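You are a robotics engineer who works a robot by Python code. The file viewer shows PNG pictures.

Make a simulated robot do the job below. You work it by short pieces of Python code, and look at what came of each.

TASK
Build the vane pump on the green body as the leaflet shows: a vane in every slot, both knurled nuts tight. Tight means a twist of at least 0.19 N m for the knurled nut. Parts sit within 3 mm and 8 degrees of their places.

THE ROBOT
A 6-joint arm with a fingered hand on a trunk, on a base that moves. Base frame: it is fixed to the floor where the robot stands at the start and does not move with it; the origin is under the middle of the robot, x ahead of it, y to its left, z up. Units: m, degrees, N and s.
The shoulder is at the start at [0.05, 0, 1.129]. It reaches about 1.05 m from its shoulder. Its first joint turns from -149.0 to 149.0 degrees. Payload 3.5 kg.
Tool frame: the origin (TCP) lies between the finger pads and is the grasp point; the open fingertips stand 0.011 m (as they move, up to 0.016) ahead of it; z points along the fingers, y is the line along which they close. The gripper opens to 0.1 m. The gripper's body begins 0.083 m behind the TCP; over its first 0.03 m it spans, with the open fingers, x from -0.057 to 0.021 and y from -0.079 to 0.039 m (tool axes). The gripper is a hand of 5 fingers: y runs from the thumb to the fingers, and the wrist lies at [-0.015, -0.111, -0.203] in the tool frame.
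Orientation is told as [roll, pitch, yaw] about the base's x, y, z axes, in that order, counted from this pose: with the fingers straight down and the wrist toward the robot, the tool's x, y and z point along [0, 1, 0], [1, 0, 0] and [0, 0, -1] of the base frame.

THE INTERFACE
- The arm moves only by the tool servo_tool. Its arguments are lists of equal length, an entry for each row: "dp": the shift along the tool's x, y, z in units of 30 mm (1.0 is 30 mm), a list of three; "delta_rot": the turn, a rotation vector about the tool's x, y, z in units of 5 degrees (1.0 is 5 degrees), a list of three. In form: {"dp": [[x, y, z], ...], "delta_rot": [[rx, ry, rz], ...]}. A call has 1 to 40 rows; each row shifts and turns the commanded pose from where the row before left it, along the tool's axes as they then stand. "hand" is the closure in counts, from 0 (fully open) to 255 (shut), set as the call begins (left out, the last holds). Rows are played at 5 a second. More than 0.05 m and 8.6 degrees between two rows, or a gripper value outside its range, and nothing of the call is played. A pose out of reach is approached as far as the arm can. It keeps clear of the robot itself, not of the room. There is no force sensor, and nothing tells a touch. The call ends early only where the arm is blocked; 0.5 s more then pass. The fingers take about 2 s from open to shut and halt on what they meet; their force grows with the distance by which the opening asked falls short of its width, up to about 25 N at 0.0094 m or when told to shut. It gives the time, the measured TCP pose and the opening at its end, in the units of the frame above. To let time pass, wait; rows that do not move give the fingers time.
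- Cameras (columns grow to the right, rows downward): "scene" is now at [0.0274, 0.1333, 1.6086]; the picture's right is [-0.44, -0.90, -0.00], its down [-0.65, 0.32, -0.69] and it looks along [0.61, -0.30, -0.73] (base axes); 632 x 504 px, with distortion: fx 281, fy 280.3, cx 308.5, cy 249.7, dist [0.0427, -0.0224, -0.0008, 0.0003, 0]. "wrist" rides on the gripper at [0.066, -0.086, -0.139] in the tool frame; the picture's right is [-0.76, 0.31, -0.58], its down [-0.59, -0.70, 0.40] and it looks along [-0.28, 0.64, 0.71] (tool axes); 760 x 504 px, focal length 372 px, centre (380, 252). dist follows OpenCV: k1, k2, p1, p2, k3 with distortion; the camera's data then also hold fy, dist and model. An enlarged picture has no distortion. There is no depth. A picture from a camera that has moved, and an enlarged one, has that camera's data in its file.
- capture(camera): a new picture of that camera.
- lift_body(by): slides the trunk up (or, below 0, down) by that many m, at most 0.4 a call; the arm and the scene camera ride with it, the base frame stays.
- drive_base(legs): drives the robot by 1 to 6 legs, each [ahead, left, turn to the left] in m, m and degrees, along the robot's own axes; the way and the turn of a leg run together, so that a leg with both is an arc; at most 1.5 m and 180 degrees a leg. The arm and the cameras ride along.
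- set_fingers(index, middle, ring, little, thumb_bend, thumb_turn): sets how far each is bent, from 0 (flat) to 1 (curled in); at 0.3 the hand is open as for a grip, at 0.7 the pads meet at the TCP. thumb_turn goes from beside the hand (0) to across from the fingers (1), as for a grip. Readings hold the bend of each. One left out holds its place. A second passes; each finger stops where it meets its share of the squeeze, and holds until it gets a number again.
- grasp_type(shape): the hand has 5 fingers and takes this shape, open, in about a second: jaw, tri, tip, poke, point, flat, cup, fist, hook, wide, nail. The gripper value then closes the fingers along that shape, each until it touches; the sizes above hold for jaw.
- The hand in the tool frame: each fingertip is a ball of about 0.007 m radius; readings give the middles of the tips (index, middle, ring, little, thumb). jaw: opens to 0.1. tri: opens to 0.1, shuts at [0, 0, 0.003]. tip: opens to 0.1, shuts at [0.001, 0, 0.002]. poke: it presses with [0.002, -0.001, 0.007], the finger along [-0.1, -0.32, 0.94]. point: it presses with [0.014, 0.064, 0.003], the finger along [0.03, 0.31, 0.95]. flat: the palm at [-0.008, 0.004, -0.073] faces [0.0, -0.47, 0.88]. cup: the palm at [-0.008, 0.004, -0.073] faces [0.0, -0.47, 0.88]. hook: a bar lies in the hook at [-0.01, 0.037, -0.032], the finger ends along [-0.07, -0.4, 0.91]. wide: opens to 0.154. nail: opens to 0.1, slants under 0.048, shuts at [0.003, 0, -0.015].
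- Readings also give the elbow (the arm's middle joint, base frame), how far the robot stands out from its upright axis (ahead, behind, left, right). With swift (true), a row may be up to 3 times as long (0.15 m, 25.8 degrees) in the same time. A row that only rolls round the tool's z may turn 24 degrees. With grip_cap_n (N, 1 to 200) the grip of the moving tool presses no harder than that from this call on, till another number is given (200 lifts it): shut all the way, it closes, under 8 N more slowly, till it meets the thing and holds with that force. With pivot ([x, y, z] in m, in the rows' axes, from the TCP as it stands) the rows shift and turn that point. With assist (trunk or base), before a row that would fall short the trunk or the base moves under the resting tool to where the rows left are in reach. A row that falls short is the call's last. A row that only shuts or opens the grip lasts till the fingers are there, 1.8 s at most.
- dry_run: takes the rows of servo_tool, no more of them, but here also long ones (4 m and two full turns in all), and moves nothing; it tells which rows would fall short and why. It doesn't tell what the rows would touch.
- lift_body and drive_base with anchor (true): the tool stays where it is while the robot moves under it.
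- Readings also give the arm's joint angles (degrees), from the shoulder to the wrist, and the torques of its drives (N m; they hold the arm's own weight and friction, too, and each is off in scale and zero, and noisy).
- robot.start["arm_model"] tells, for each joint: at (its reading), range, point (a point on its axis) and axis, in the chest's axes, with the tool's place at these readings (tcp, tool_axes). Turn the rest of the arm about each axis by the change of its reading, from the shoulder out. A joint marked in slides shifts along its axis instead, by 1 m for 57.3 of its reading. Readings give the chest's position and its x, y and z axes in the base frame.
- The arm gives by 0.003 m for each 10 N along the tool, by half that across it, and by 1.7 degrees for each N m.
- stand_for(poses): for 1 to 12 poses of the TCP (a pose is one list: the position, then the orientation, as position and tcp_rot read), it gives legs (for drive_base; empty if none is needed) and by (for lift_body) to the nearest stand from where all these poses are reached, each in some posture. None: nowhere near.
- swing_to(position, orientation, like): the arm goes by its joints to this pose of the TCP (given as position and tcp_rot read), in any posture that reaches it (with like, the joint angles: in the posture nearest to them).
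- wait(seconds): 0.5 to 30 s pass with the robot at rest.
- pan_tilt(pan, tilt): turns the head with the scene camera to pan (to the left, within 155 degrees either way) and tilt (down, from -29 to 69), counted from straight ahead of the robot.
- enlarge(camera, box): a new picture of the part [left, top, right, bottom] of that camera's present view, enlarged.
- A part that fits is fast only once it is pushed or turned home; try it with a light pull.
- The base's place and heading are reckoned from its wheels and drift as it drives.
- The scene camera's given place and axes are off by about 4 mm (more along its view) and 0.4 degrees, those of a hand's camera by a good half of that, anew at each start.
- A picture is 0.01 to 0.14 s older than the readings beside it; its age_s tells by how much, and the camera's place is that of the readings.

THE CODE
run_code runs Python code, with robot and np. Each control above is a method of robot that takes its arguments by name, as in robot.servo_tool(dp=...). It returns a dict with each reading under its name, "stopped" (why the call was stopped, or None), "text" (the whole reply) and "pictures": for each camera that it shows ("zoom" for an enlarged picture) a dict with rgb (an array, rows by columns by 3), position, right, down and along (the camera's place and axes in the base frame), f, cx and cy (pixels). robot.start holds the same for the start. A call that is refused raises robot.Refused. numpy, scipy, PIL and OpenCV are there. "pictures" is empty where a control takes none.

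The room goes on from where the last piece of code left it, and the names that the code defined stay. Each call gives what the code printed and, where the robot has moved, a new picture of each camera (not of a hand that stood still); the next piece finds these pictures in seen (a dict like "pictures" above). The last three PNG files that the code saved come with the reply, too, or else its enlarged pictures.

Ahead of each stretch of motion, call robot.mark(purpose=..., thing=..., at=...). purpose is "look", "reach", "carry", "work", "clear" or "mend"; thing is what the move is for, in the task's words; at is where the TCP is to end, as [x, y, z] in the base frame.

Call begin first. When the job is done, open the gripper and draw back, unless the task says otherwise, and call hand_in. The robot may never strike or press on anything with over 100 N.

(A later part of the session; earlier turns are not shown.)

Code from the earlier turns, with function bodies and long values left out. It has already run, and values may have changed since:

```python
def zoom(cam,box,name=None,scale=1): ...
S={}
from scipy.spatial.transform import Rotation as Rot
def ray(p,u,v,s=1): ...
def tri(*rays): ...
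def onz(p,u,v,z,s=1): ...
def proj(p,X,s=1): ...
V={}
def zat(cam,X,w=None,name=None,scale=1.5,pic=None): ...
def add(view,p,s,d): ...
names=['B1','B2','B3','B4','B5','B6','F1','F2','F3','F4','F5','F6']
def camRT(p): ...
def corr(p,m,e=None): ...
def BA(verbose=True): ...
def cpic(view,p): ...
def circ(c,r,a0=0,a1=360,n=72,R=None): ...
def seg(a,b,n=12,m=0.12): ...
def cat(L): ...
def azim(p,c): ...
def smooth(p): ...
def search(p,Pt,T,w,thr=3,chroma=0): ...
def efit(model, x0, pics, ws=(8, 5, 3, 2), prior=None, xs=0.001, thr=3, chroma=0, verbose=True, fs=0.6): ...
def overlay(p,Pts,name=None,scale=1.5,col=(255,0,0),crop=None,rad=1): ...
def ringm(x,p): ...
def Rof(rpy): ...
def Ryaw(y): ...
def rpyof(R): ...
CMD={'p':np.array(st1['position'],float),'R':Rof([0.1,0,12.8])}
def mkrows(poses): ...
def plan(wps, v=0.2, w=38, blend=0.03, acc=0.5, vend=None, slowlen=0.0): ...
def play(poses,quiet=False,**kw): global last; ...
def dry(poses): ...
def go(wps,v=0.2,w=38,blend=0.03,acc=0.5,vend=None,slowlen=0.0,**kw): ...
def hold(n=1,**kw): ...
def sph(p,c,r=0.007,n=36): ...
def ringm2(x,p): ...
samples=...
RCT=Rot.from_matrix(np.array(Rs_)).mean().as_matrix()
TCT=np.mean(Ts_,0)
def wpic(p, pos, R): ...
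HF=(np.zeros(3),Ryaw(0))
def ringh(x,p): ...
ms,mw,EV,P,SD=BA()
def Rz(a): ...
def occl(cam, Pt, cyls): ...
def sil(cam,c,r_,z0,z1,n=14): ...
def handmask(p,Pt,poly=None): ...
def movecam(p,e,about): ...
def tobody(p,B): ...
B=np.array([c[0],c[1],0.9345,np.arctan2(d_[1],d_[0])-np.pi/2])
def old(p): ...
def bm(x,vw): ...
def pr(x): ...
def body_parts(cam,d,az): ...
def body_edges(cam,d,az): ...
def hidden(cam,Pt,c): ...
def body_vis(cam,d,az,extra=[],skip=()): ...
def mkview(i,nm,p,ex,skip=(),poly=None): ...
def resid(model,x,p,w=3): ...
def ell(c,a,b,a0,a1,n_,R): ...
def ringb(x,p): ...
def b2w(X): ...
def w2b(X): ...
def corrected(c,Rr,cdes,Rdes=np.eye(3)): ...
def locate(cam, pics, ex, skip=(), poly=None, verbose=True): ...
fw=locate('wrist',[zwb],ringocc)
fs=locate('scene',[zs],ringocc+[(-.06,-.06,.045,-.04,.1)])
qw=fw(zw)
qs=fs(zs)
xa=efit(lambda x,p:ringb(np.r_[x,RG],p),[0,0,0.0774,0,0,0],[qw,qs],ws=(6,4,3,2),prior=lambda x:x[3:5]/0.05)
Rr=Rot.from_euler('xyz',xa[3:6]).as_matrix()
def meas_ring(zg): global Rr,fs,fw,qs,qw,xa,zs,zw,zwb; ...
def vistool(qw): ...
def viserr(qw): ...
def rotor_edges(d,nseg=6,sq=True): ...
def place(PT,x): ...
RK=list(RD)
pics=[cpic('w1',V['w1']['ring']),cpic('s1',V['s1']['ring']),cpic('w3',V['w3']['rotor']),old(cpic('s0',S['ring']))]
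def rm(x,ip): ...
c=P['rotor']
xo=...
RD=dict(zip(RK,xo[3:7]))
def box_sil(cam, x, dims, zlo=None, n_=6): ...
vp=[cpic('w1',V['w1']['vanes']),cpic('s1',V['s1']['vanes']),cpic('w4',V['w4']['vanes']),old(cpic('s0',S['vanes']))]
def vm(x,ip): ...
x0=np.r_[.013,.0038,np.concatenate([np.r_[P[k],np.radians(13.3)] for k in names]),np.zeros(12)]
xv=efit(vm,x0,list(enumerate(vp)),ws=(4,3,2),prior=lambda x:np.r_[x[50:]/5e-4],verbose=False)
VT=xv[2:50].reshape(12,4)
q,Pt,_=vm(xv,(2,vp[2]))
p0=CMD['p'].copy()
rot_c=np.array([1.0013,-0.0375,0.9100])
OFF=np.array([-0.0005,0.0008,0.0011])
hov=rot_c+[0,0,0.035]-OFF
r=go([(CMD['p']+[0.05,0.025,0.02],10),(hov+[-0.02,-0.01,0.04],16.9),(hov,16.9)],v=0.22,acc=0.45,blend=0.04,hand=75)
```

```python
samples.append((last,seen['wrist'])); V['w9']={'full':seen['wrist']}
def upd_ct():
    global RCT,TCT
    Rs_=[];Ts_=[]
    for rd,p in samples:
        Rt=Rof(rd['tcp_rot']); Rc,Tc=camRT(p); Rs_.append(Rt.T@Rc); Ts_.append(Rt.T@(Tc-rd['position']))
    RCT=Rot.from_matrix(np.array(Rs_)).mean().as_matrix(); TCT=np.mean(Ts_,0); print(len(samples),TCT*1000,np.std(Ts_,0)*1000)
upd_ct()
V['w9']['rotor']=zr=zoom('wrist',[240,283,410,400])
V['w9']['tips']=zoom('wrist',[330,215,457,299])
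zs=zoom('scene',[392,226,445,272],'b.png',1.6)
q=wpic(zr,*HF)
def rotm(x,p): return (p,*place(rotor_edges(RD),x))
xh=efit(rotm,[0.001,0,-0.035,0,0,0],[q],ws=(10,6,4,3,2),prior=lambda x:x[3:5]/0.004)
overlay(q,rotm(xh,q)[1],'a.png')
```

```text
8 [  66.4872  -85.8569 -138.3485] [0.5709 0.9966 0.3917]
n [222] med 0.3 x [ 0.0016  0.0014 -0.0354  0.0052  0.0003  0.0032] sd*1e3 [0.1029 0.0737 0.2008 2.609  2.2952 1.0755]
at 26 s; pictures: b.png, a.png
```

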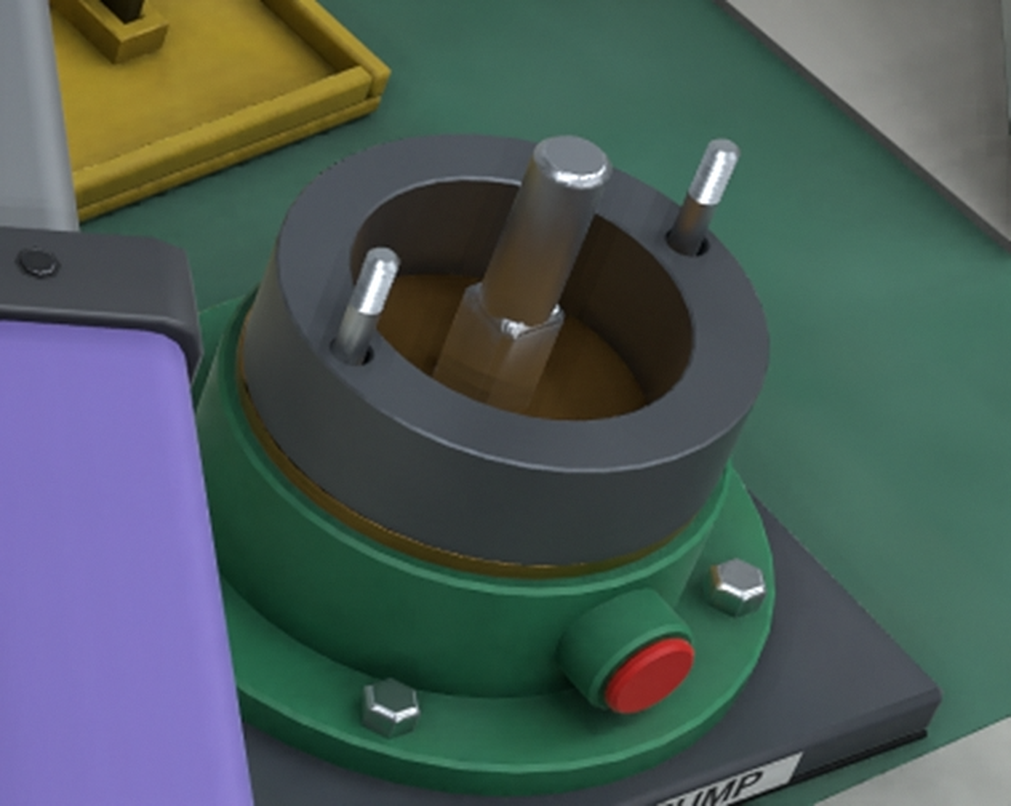

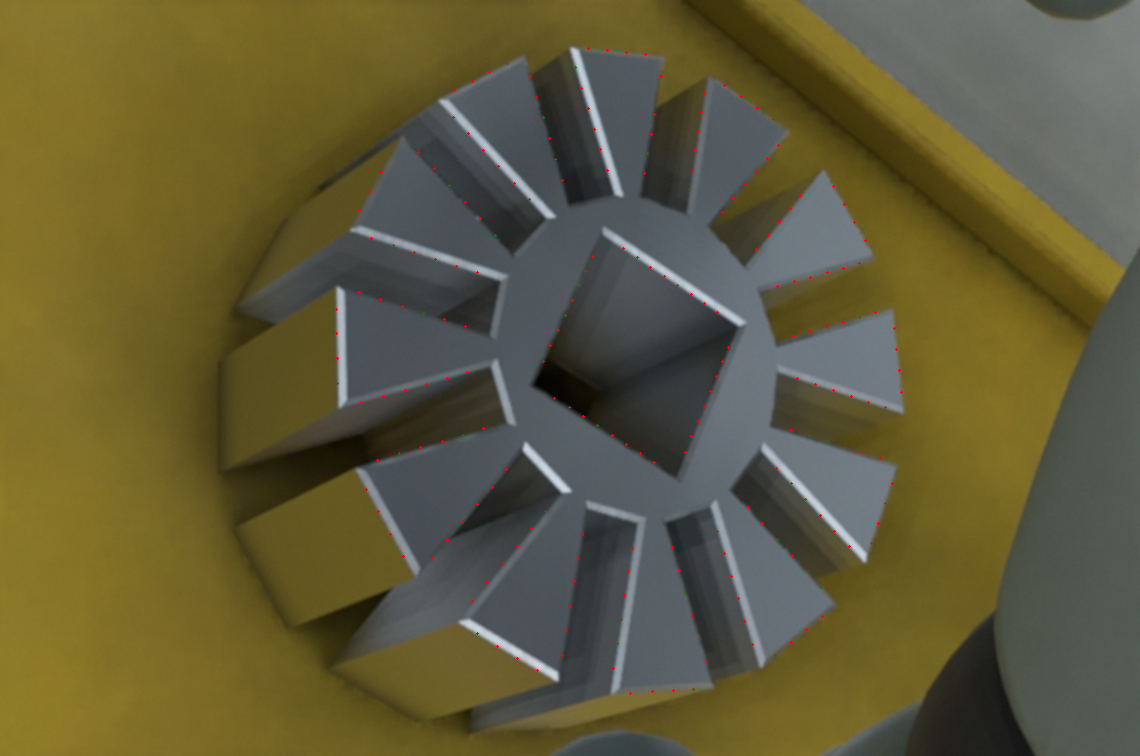

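```python
def h2w(d): return Rz(np.radians(CMD['yaw']))@np.asarray(d,float)
r=go([(CMD['p']+h2w([0.0012,0.0011,-0.0384]),16.9)],v=0.07,acc=0.2)
r=hold(1,hand=255,grip_cap_n=20); print(r['fingertips'])
zr=zoom('wrist',[280,255,450,385]); q=wpic(zr,*HF)
def rotv(x,p,poly=None,nseg=6):
    Pt,T=place(rotor_edges(RD,nseg),x); return Pt,T
def rot_fit(q,x0,mask,ws=(10,6,4,3,2),tilt=0.02):
    def m(x,p):
        Pt,T=rotv(x,p); return p,Pt[mask],T[mask]
    return efit(m,x0,[q],ws=ws,prior=lambda x:x[3:5]/tilt)
x0=np.array([0,0,0.003,0,0,0]); overlay(q,rotv(x0,q)[0],'a.png')
```

```text
t=28.0 rows=5 pos=[1.0011, -0.0371, 0.9077] rot=[-0.3, 0.0, 16.7] err_mm=[-1.5 -0.2  2.2] err_deg=[-0.29 -0.09 -0.2 ] w=0.069 stop=None
   q=[31.6, 88.6, 0.0, 17.2, 24.0, -59.2, -42.6] tq=[0.18, 30.27, 0.59, -1.56, 0.5, 0.67, -0.06] chestz=1.1281
t=29.9 rows=1 pos=[1.0014, -0.0367, 0.9078] rot=[-0.2, 0.0, 16.7] err_mm=[-1.2  0.2  2.3] err_deg=[-0.19 -0.06 -0.2 ] w=0.0461 stop=None
   q=[31.6, 88.6, 0.0, 17.2, 24.0, -59.2, -42.6] tq=[0.96, 29.87, 0.41, -2.06, 0.34, 0.6, -0.1] chestz=1.1281
[[0.0081, 0.0302, 0.0045], [-0.0097, 0.0305, 0.0034], [-0.0232, -0.0184, -0.0464], [-0.0313, -0.0168, -0.0549], [-0.0007, -0.031, 0.0029]]
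at 30 s; pictures: scene, wrist, a.png
```

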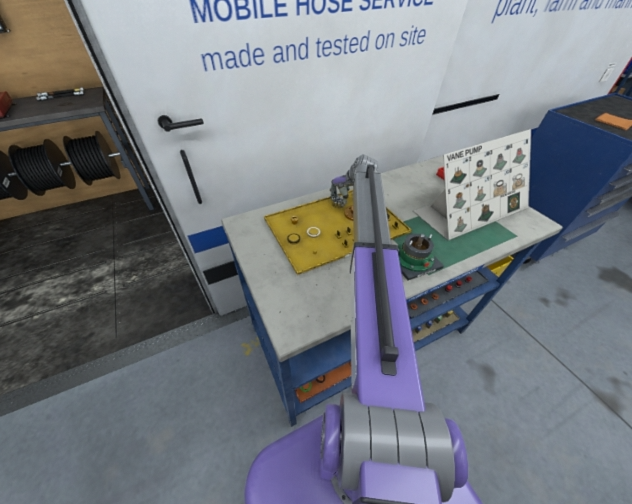

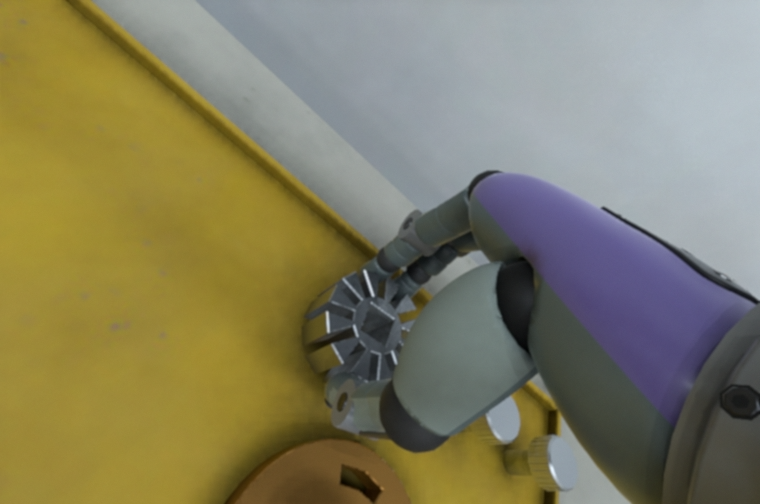

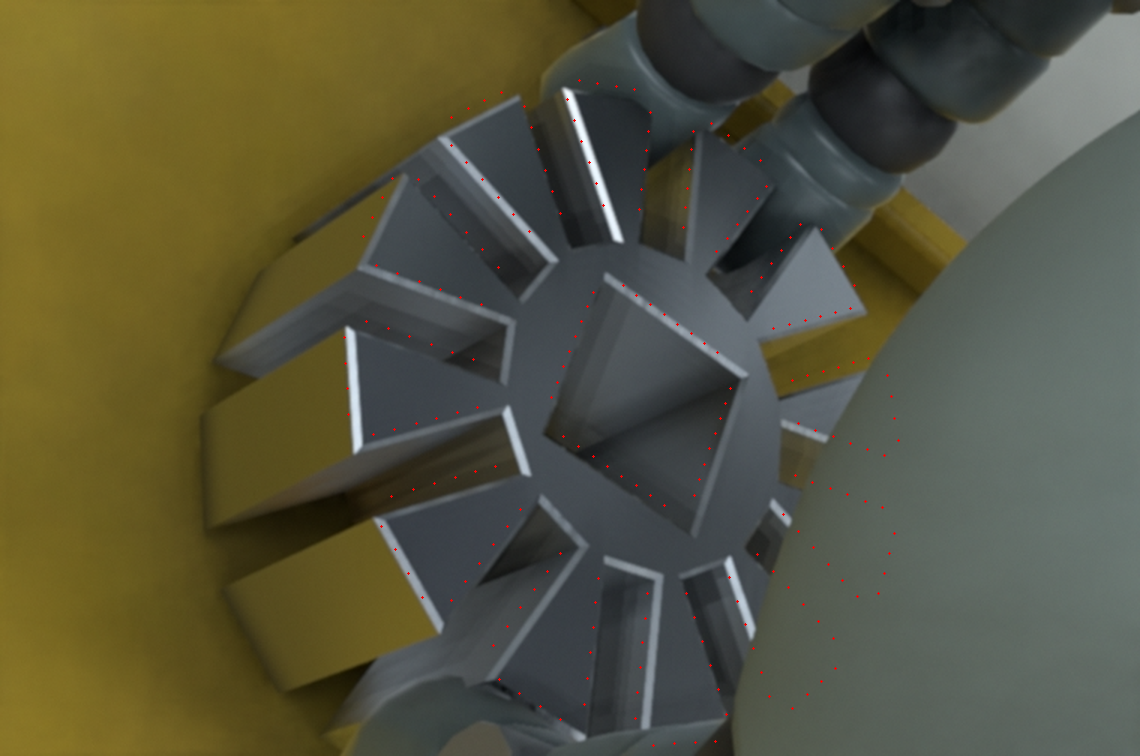

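```python
POLY_ROT=np.array([(470,165),(385,240),(370,262),(410,296),(425,292),(410,320),(395,350),(388,372),(325,372),(320,440),(400,504),(760,504),(760,290)],np.float32)
mk=handmask(q,rotv(x0,q)[0],POLY_ROT)
xh=rot_fit(q,[0,-0.0005,0.003,0,0,0],mk,ws=(14,8,5,3,2))
p0=CMD['p'].copy(); yaw=np.degrees(B[3]-xh[5])
tgt=b2w([0,0,0.0600+0.006+0.025])-Rz(np.radians(yaw))@xh[:3]-OFF; print(tgt,yaw)
robot.mark(purpose='carry',thing='rotor onto the shaft',at=[tgt[0],tgt[1],0.972])
r=go([(p0+[0,0,0.09],16.9),(tgt+[0.025,0.012,0.04],yaw),(tgt,yaw)],v=0.2,acc=0.35,blend=[0.05,0.04],vend=0.03,slowlen=0.008); print(r['fingertips'])
zw=zoom('wrist',[280,255,450,385],'a.png',1.5); zwb=zoom('wrist',[150,255,420,495],'b.png',1.5); zs=zoom('scene',[385,210,460,280],'c.png',1.6)
```

```text
n [154] med 0.25 x [-0.001  -0.0003  0.0035  0.0049  0.0039  0.0037] sd*1e3 [0.1549 0.1096 0.2281 2.942  2.5978 1.1934]
[ 0.6543 -0.1963  1.0209] 8.946010808639368
t=34.1 rows=16 pos=[0.6538, -0.1956, 1.0215] rot=[0.1, 0.0, 9.0] err_mm=[-0.5  0.7  0.6] err_deg=[0.1  0.02 0.05] w=0.0438 stop=None
   q=[58.5, 99.8, 0.0, 4.7, 30.1, -78.1, -55.2] tq=[-0.01, 22.83, 0.71, 4.22, 0.9, 0.9, 0.03] chestz=1.1296
[[0.0081, 0.0302, 0.0045], [-0.0097, 0.0305, 0.0034], [-0.0226, -0.0191, -0.0552], [-0.0324, -0.0163, -0.0617], [-0.001, -0.0304, 0.0025]]
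at 34 s; pictures: scene, wrist, a.png, b.png, c.png
```

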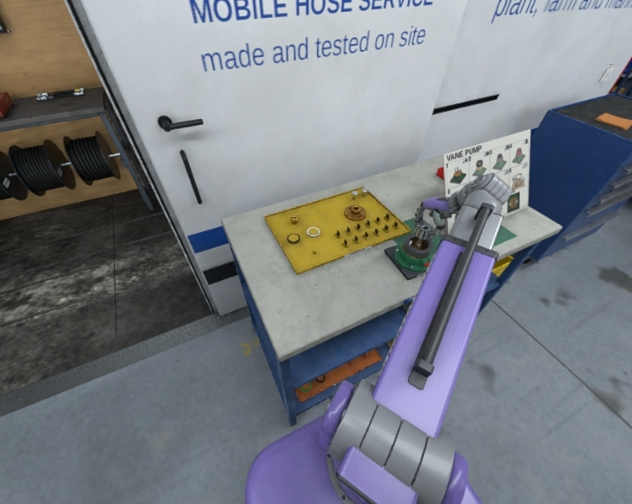

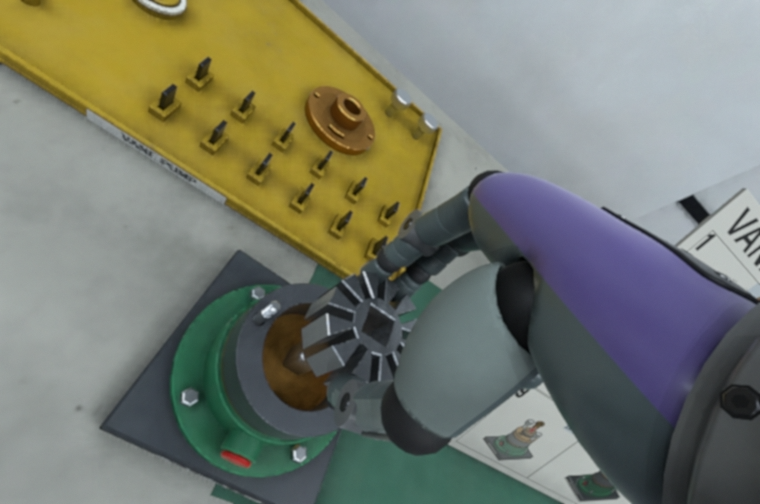

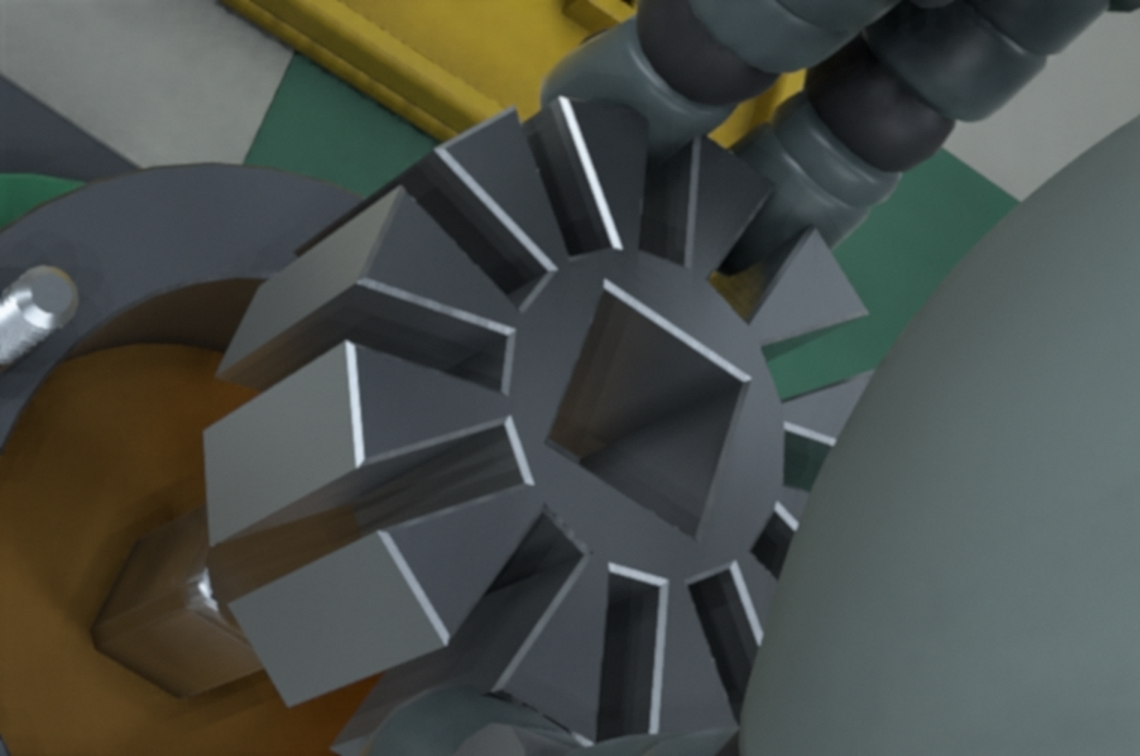

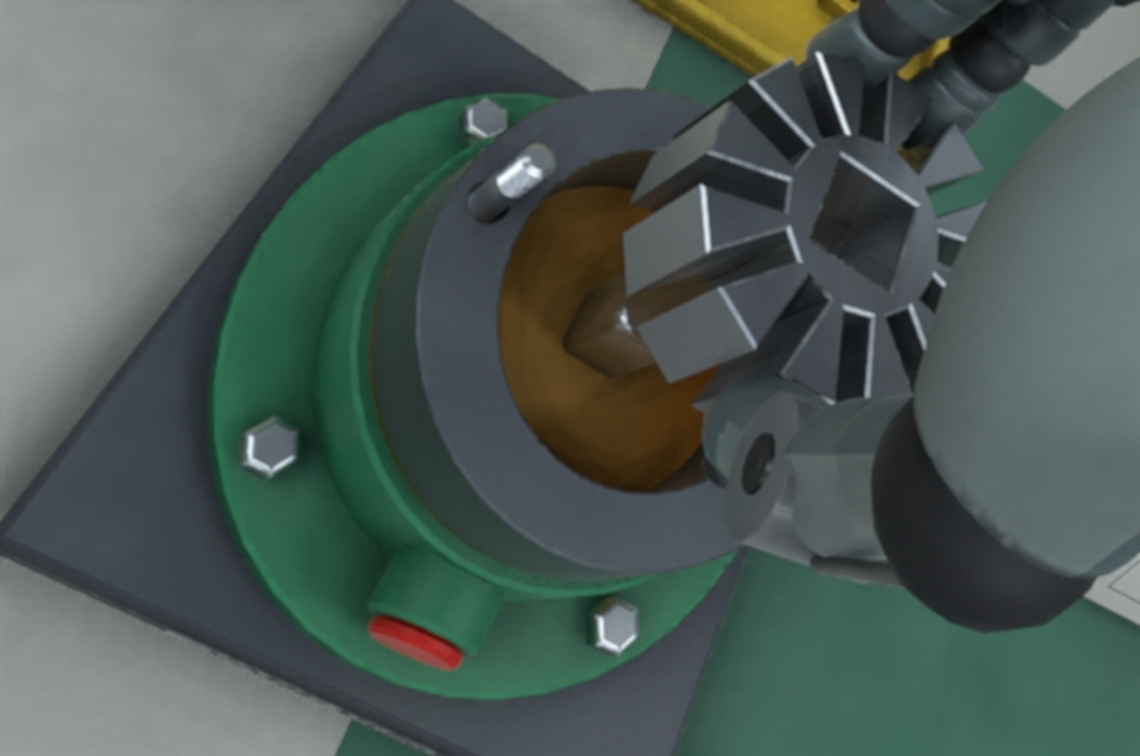

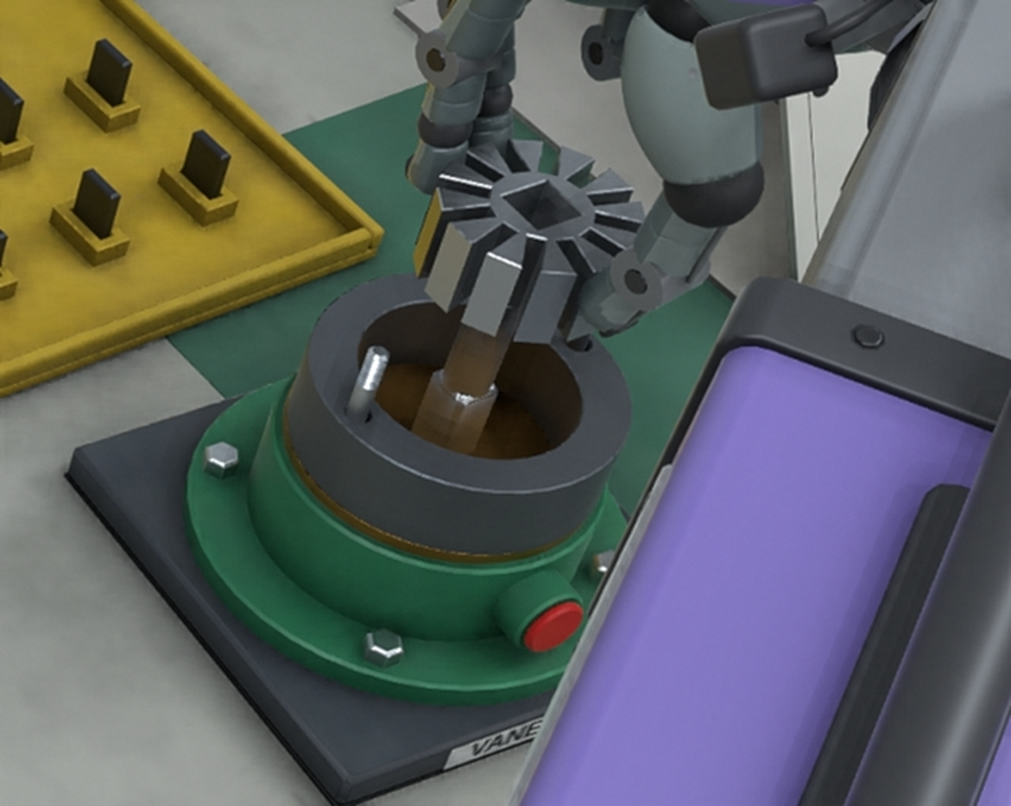

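```python
samples.append((last,seen['wrist']))
def rotor_full(cam,x,H=.0243):
    Rr=Rot.from_euler('xyz',x[3:6]).as_matrix(); az=azim({'position':cam},np.zeros(3))
    L=[rotor_edges(RD)]
    for k in range(12):
        if np.cos(np.radians(30+30*k-az))>0.45:
            Q=Rz(np.radians(15+30*k));Q2=Rz(np.radians(45+30*k)); a=Q@[RD['ro'],RD['ws']/2,0]; b=Q2@[RD['ro'],-RD['ws']/2,0]; dz=np.array([0,0,-H])
            L+=[seg(a,a+dz,8),seg(b,b+dz,8),seg(a+dz,b+dz,4,.2)]
    return place(cat(L),x)
ringon=(0,0,.0455,0,.0265,.029)
def meas_rotor(ztop,shoot=True):
    global qw,qs,fw,fs,zw,zwb,zs,xa,Rr
    if shoot: zw=zoom('wrist',[280,255,450,385]); zwb=zoom('wrist',[150,255,420,495]); zs=zoom('scene',[385,210,460,280])
    ex=[ringon,(0,0,.029,ztop-.026,ztop+.001)]
    fw=locate('wrist',[zwb],ex,skip=('plate',),poly=POLY_ROT); fs=locate('scene',[zs],ex+[(-.06,-.06,.045,-.04,.1)],skip=('plate',),verbose=False)
    qw=fw(zw); qs=fs(zs); x0=np.array([0,0,ztop,0,0,0])
    q=wpic(zw,*HF); xh_=rot_fit(q,xh,mk,ws=(12,8,5,3,2),tilt=0.1)
    pt_,Rt_=viserr(qw); Rh=Rz(-B[3])@Rt_@Ryaw(0).T
    x0=np.r_[w2b(pt_)+Rh@xh_[:3],Rot.from_matrix(Rh@Rot.from_euler('xyz',xh_[3:6]).as_matrix()).as_euler('xyz')]; print('wrist only',x0*1000)
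    mks={id(qw):handmask(qw,rotor_full(qw['position'],x0)[0],POLY_ROT),id(qs):rotor_full(qs['position'],x0)[0][:,0]>-0.02}
    def m(x,p):
        Pt,T=rotor_full(p['position'],x[:6],x[6]); return p,Pt[mks[id(p)]],T[mks[id(p)]]
    xa=efit(m,np.r_[x0,.0243],[qw,qs],ws=(4,3,2),prior=lambda x:x[3:5]/0.1)
    Rr=Rot.from_euler('xyz',xa[3:6]).as_matrix(); print('bottom',(xa[:3]+Rr@[0,0,-xa[6]])*1000,'deg',np.degrees(xa[3:6]))
    overlay(fw(zwb),[m(xa,qw)[1],fw.pts()],'a.png');overlay(qs,[m(xa,qs)[1],fs.pts()],'b.png')
meas_rotor(0.090,False)
for uv in [(140,541),(90,636),(183,700),(255,675)]: print(onz(qw,*uv,0,1.5)*1000)
```

```text
n [121] med 0.2 x [-0.      0.0008  0.0005 -0.0039 -0.0011  0.0024] sd*1e3 [0.133  0.0823 0.2665 2.1583 3.5781 1.5568]
n [160] med 0.26 x [-0.001  -0.001   0.003  -0.013   0.0044  0.0203] sd*1e3 [0.1806 0.1325 0.2708 3.0629 2.8141 1.2549]
vision-cmd mm [-1.05  0.25  1.57] deg [-0.08 -0.01  0.11]
wrist only [ -0.6195  -1.0913  90.9074 -14.407    4.4431  18.4142]
n [215, 237] med 0.27 x [-0.0005 -0.0012  0.0906 -0.0141  0.0035  0.0183  0.0251] sd*1e3 [0.0672 0.0481 0.099  1.9109 2.2021 1.1512 0.1306]
bottom [-0.5609 -1.5631 65.5959] deg [-0.8056  0.1984  1.0477]
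[5.8   6.482 0.   ]
[-5.8715  6.5289  0.    ]
[-6.6486 -5.9715  0.    ]
[ -0.2728 -12.2667   0.    ]
at 34 s; pictures: a.png, b.png
```

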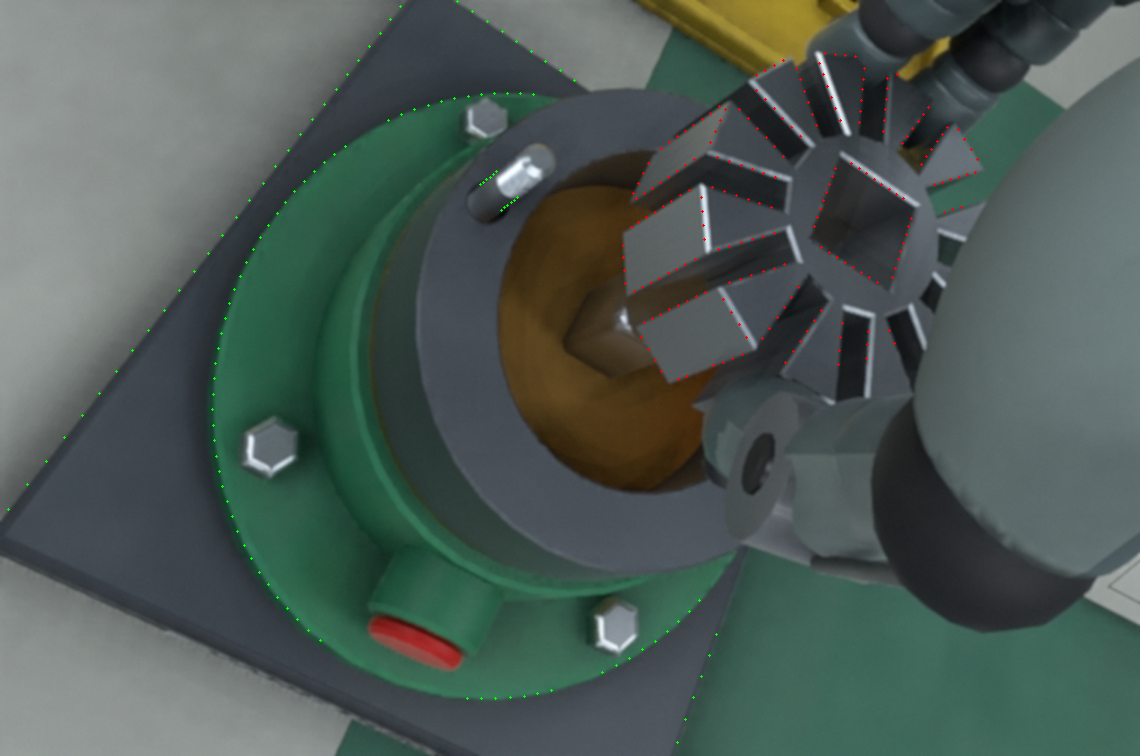

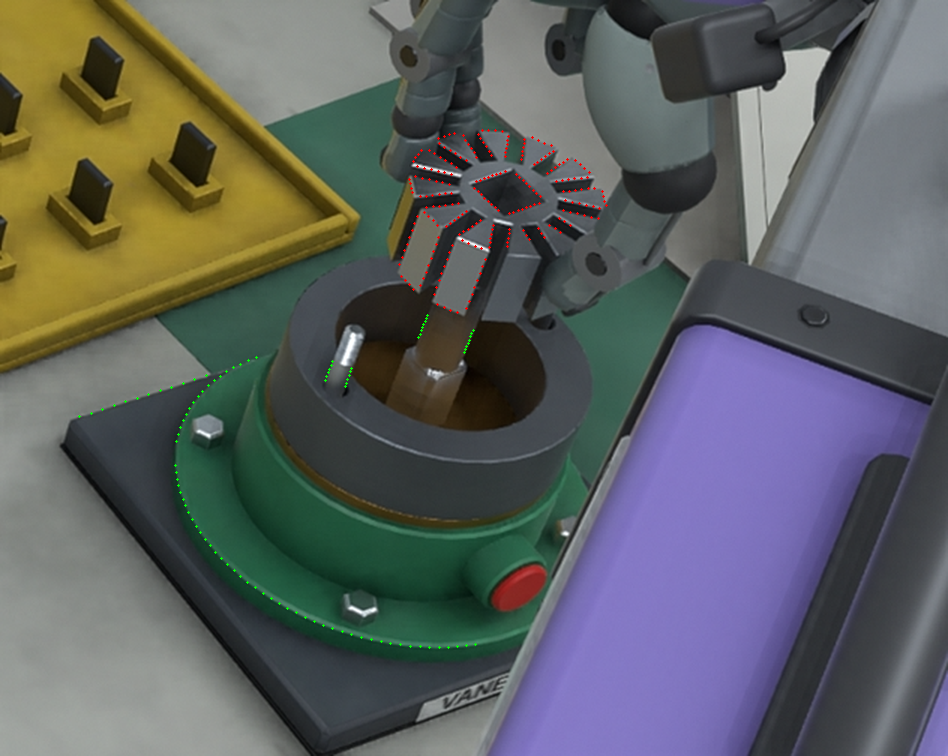

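```python
cb=xa[:3]+Rr@[0,0,-xa[6]]
pn,Rn=corrected(cb,Rr,[0,0,0.0615]); print(pn-CMD['p'],rpyof(Rn))
r=go([(pn,Rn)],v=0.02,acc=0.05)
meas_rotor(0.0866)
```

```text
[ 0.0003  0.0013 -0.0041] [ 0.8098 -0.1806  7.8957]
t=35.0 rows=3 pos=[0.6543, -0.1936, 1.0178] rot=[0.9, -0.2, 7.8] err_mm=[-0.3  1.4  1. ] err_deg=[ 0.09 -0.01 -0.1 ] w=0.0433 stop=None
   q=[58.4, 99.3, 0.0, 4.6, 30.2, -77.4, -54.1] tq=[0.36, 23.02, 0.6, 4.06, 0.99, 0.91, 0.06] chestz=1.1296
n [121] med 0.17 x [ 0.0008  0.0001  0.0007 -0.0011 -0.0003  0.0026] sd*1e3 [0.0915 0.0883 0.2648 2.1637 1.8356 1.4849]
n [159] med 0.24 x [-0.0012 -0.0005  0.0029 -0.0135  0.0016  0.0063] sd*1e3 [0.1742 0.1272 0.2639 3.0095 2.7793 1.2973]
vision-cmd mm [-0.78  0.35  1.03] deg [-0.19 -0.1   0.06]
wrist only [ -0.0071   0.7062  86.1747  -2.8606  -2.8296 -14.6252]
n [221, 236] med 0.25 x [ 0.0001  0.0006  0.0859 -0.0029 -0.0038 -0.0148  0.025 ] sd*1e3 [0.0648 0.0471 0.0977 1.7878 2.0243 1.0619 0.1256]
bottom [ 0.2289  0.5212 60.9109] deg [-0.1668 -0.2152 -0.8481]
at 35 s; pictures: scene, wrist, a.png, b.png
```

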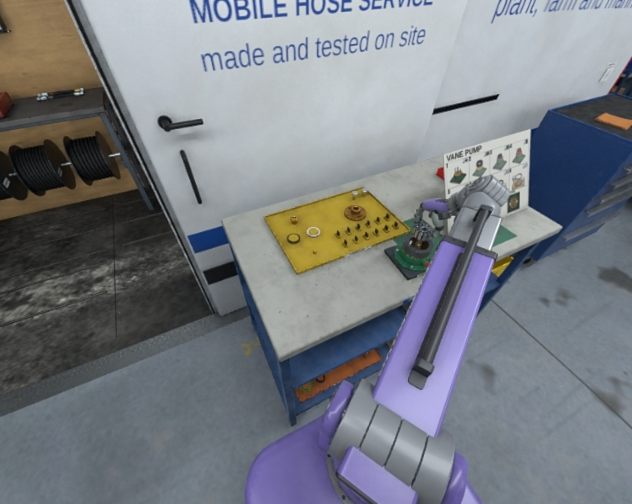

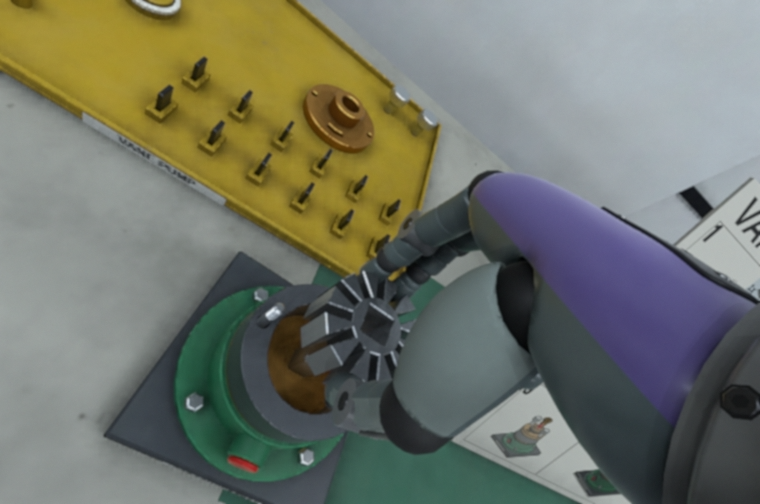

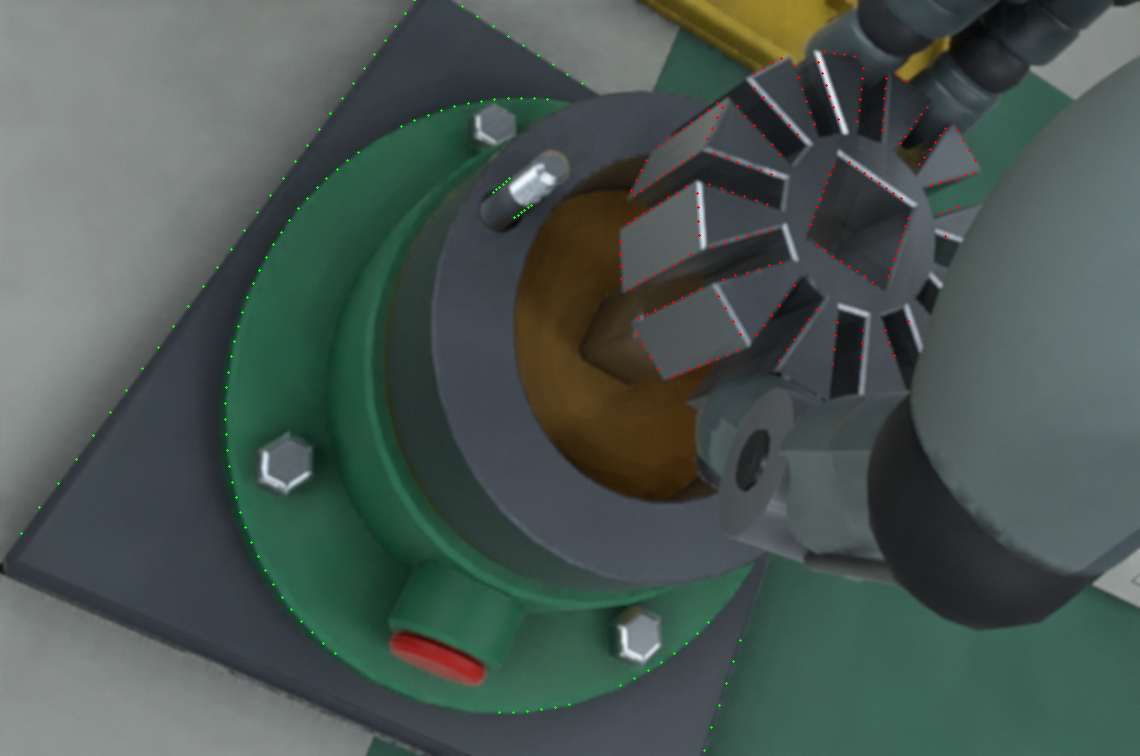

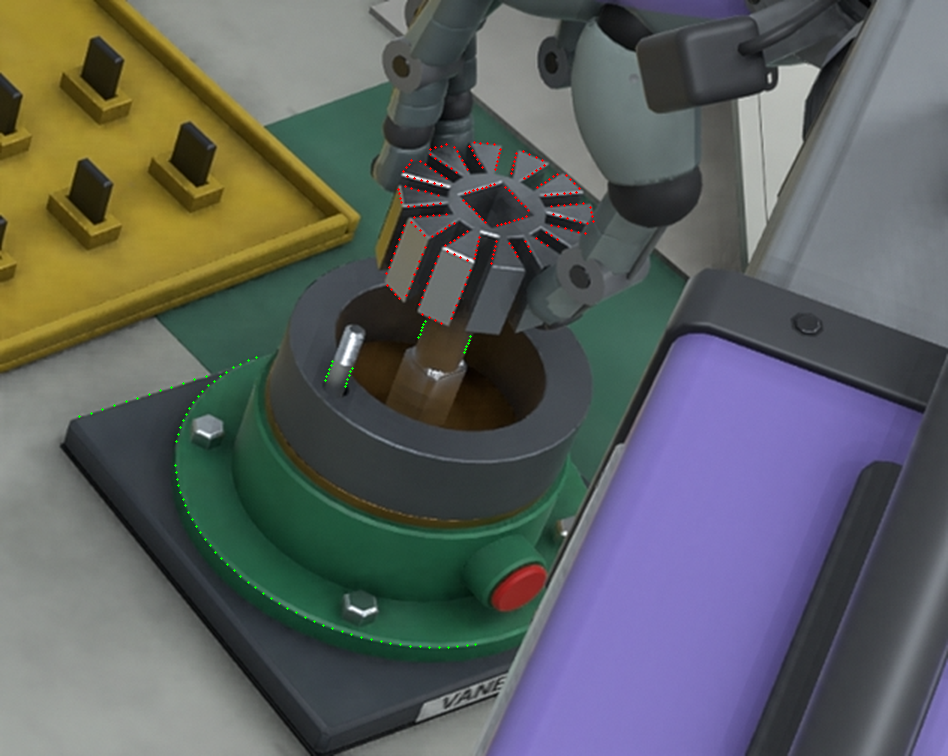

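```python
cb=xa[:3]+Rr@[0,0,-xa[6]]
p1,R1=corrected(cb,Rr,[0.0001,0.0001,0.0600])
ps=plan([(p1,R1),(p1+[0,0,-0.004],R1)],v=0.008,acc=0.05,blend=0.0005)
sv=dict(CMD); CMD.update(p=ps[-1][0],R=ps[-1][1]); ps+=plan([(p1+[0,0,-0.032],R1)],v=0.03,acc=0.15); CMD.update(sv)
r=play(ps); print(r['fingertips'])
meas_rotor(0.053)
```

```text
t=37.3 rows=10 pos=[0.6539, -0.1945, 0.9837] rot=[0.8, 0.0, 8.5] err_mm=[-0.7  1.  -0.2] err_deg=[-0.17 -0.06 -0.24] w=0.0433 stop=None
   q=[58.5, 96.0, 0.0, 4.4, 30.9, -75.0, -56.4] tq=[-0.1, 23.26, 0.59, 1.63, 1.0, 0.54, 0.05] chestz=1.1296
[[0.0086, 0.0297, 0.0048], [-0.0097, 0.0305, 0.0034], [-0.0226, -0.0191, -0.0552], [-0.0324, -0.0163, -0.0617], [0.0001, -0.0319, 0.0024]]
n [114] med 0.22 x [-0.0004 -0.0001  0.0007 -0.0024 -0.0016  0.0011] sd*1e3 [0.1035 0.0706 0.2377 1.7462 2.1483 1.677 ]
n [147] med 0.27 x [-0.0012 -0.0006  0.0028 -0.013   0.0004  0.0066] sd*1e3 [0.1727 0.1207 0.2576 3.142  2.9229 1.3372]
vision-cmd mm [-0.7   1.22  0.69] deg [-0.23 -0.26 -0.19]
wrist only [ 0.1261  0.9645 52.8585 -0.7434 -2.8698 -3.997 ]
n [196, 230] med 0.26 x [ 0.0002  0.0009  0.0527 -0.0013 -0.0023 -0.0046  0.0249] sd*1e3 [0.0733 0.0506 0.1077 1.8842 2.2487 1.1643 0.1333]
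bottom [ 0.2431  0.866  27.8313] deg [-0.0732 -0.131  -0.2652]
at 37 s; pictures: scene, wrist, a.png, b.png
```

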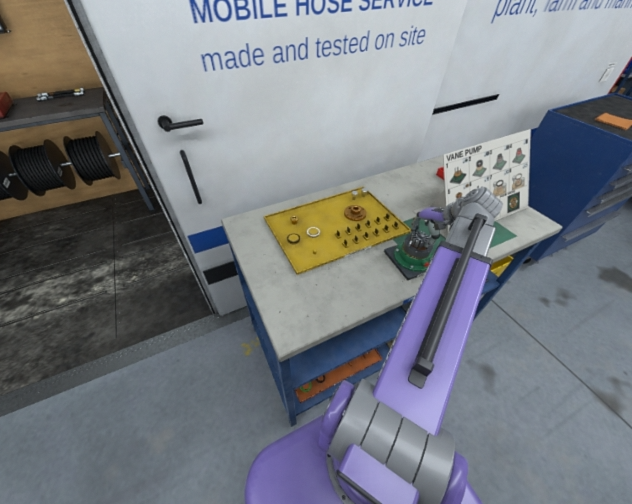

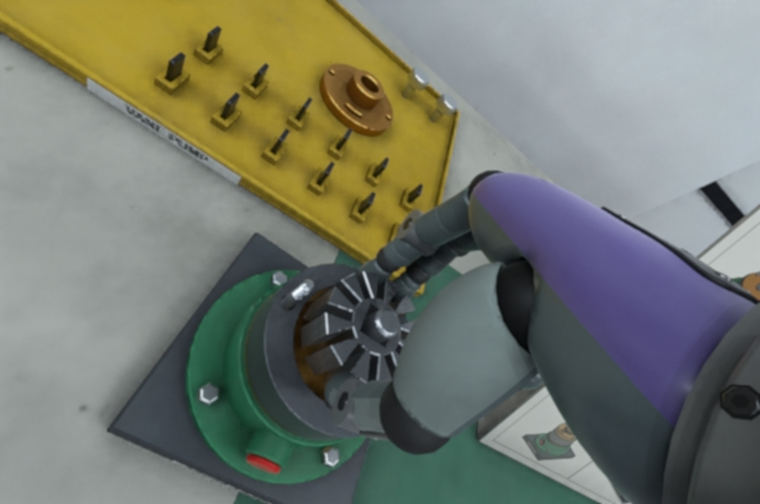

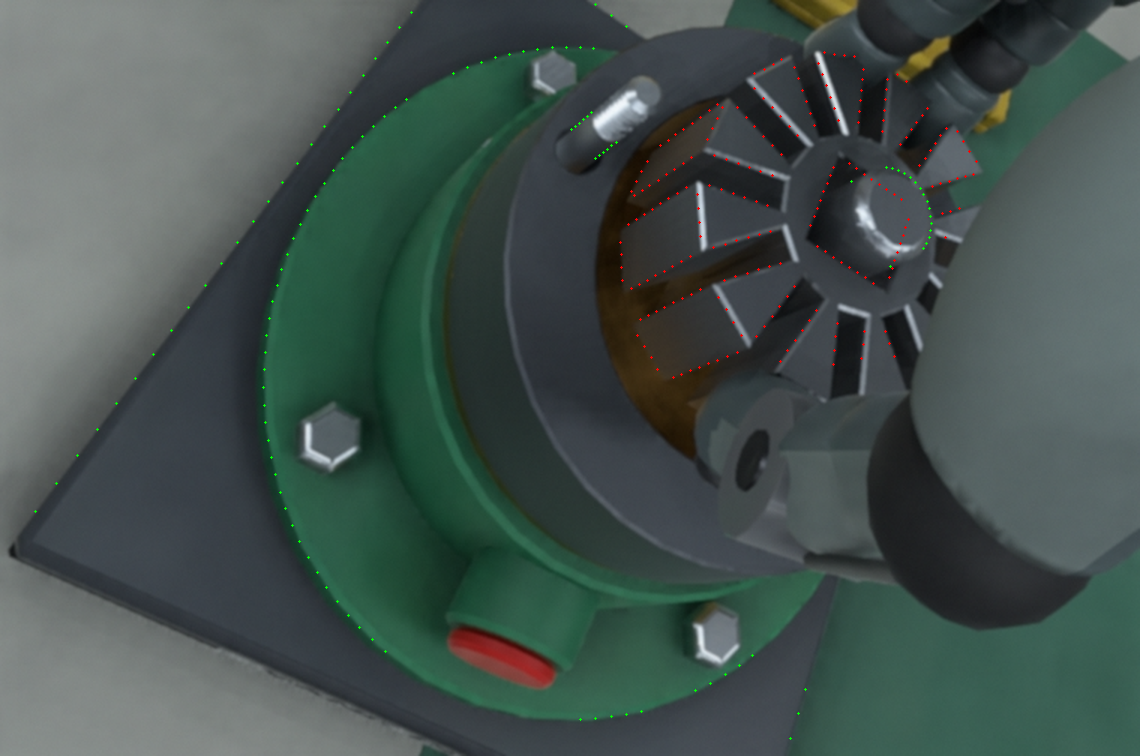

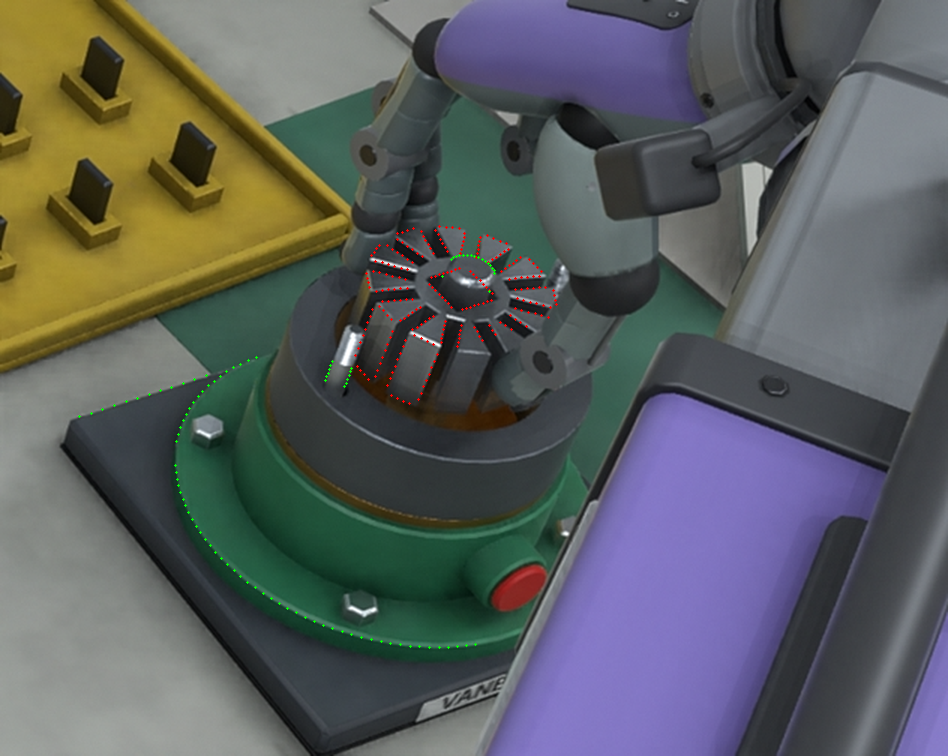

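```python
cb=xa[:3]+Rr@[0,0,-xa[6]]
p1,R1=corrected(cb,Rr,[0.0001,0.0,0.0265])
r=go([(p1,R1),(p1+[0,0,-0.009],R1)],v=0.01,acc=0.05,blend=0.0005); print(r['fingertips'])
meas_rotor(0.0425)
```

```text
t=38.9 rows=7 pos=[0.6532, -0.1961, 0.974] rot=[0.9, -0.1, 9.0] err_mm=[-1.4  0.3  0.5] err_deg=[-0.1  -0.29 -0.01] w=0.0425 stop=None
   q=[58.7, 94.9, 0.0, 4.5, 31.3, -74.5, -57.7] tq=[0.87, 20.69, 0.15, 1.48, 0.68, 0.68, -0.1] chestz=1.1296
[[0.0086, 0.0297, 0.0048], [-0.0097, 0.0305, 0.0034], [-0.0226, -0.0191, -0.0552], [-0.0324, -0.0163, -0.0617], [0.0001, -0.0319, 0.0024]]
n [120] med 0.21 x [-0.0003  0.0006 -0.0001 -0.0007  0.0003  0.0016] sd*1e3 [0.0836 0.0549 0.2024 1.3026 1.5853 1.6825]
n [141] med 0.25 x [-0.0013 -0.0003  0.0028  0.009   0.0078 -0.003 ] sd*1e3 [0.1903 0.1257 0.2704 2.9599 3.3296 1.7303]
vision-cmd mm [-0.93  0.08  1.14] deg [-0.15 -0.32  0.07]
wrist only [-0.4426 -0.7236 43.0013 23.7679  5.7348 -4.3101]
n [195, 202] med 0.27 x [-0.0001 -0.0009  0.0425  0.0224  0.0017 -0.0033  0.025 ] sd*1e3 [0.0841 0.0554 0.1204 1.853  2.1687 1.275  0.1524]
bottom [-0.1743 -0.3716 17.4749] deg [ 1.2844  0.0974 -0.1911]
at 39 s; pictures: scene, wrist, a.png, b.png
```

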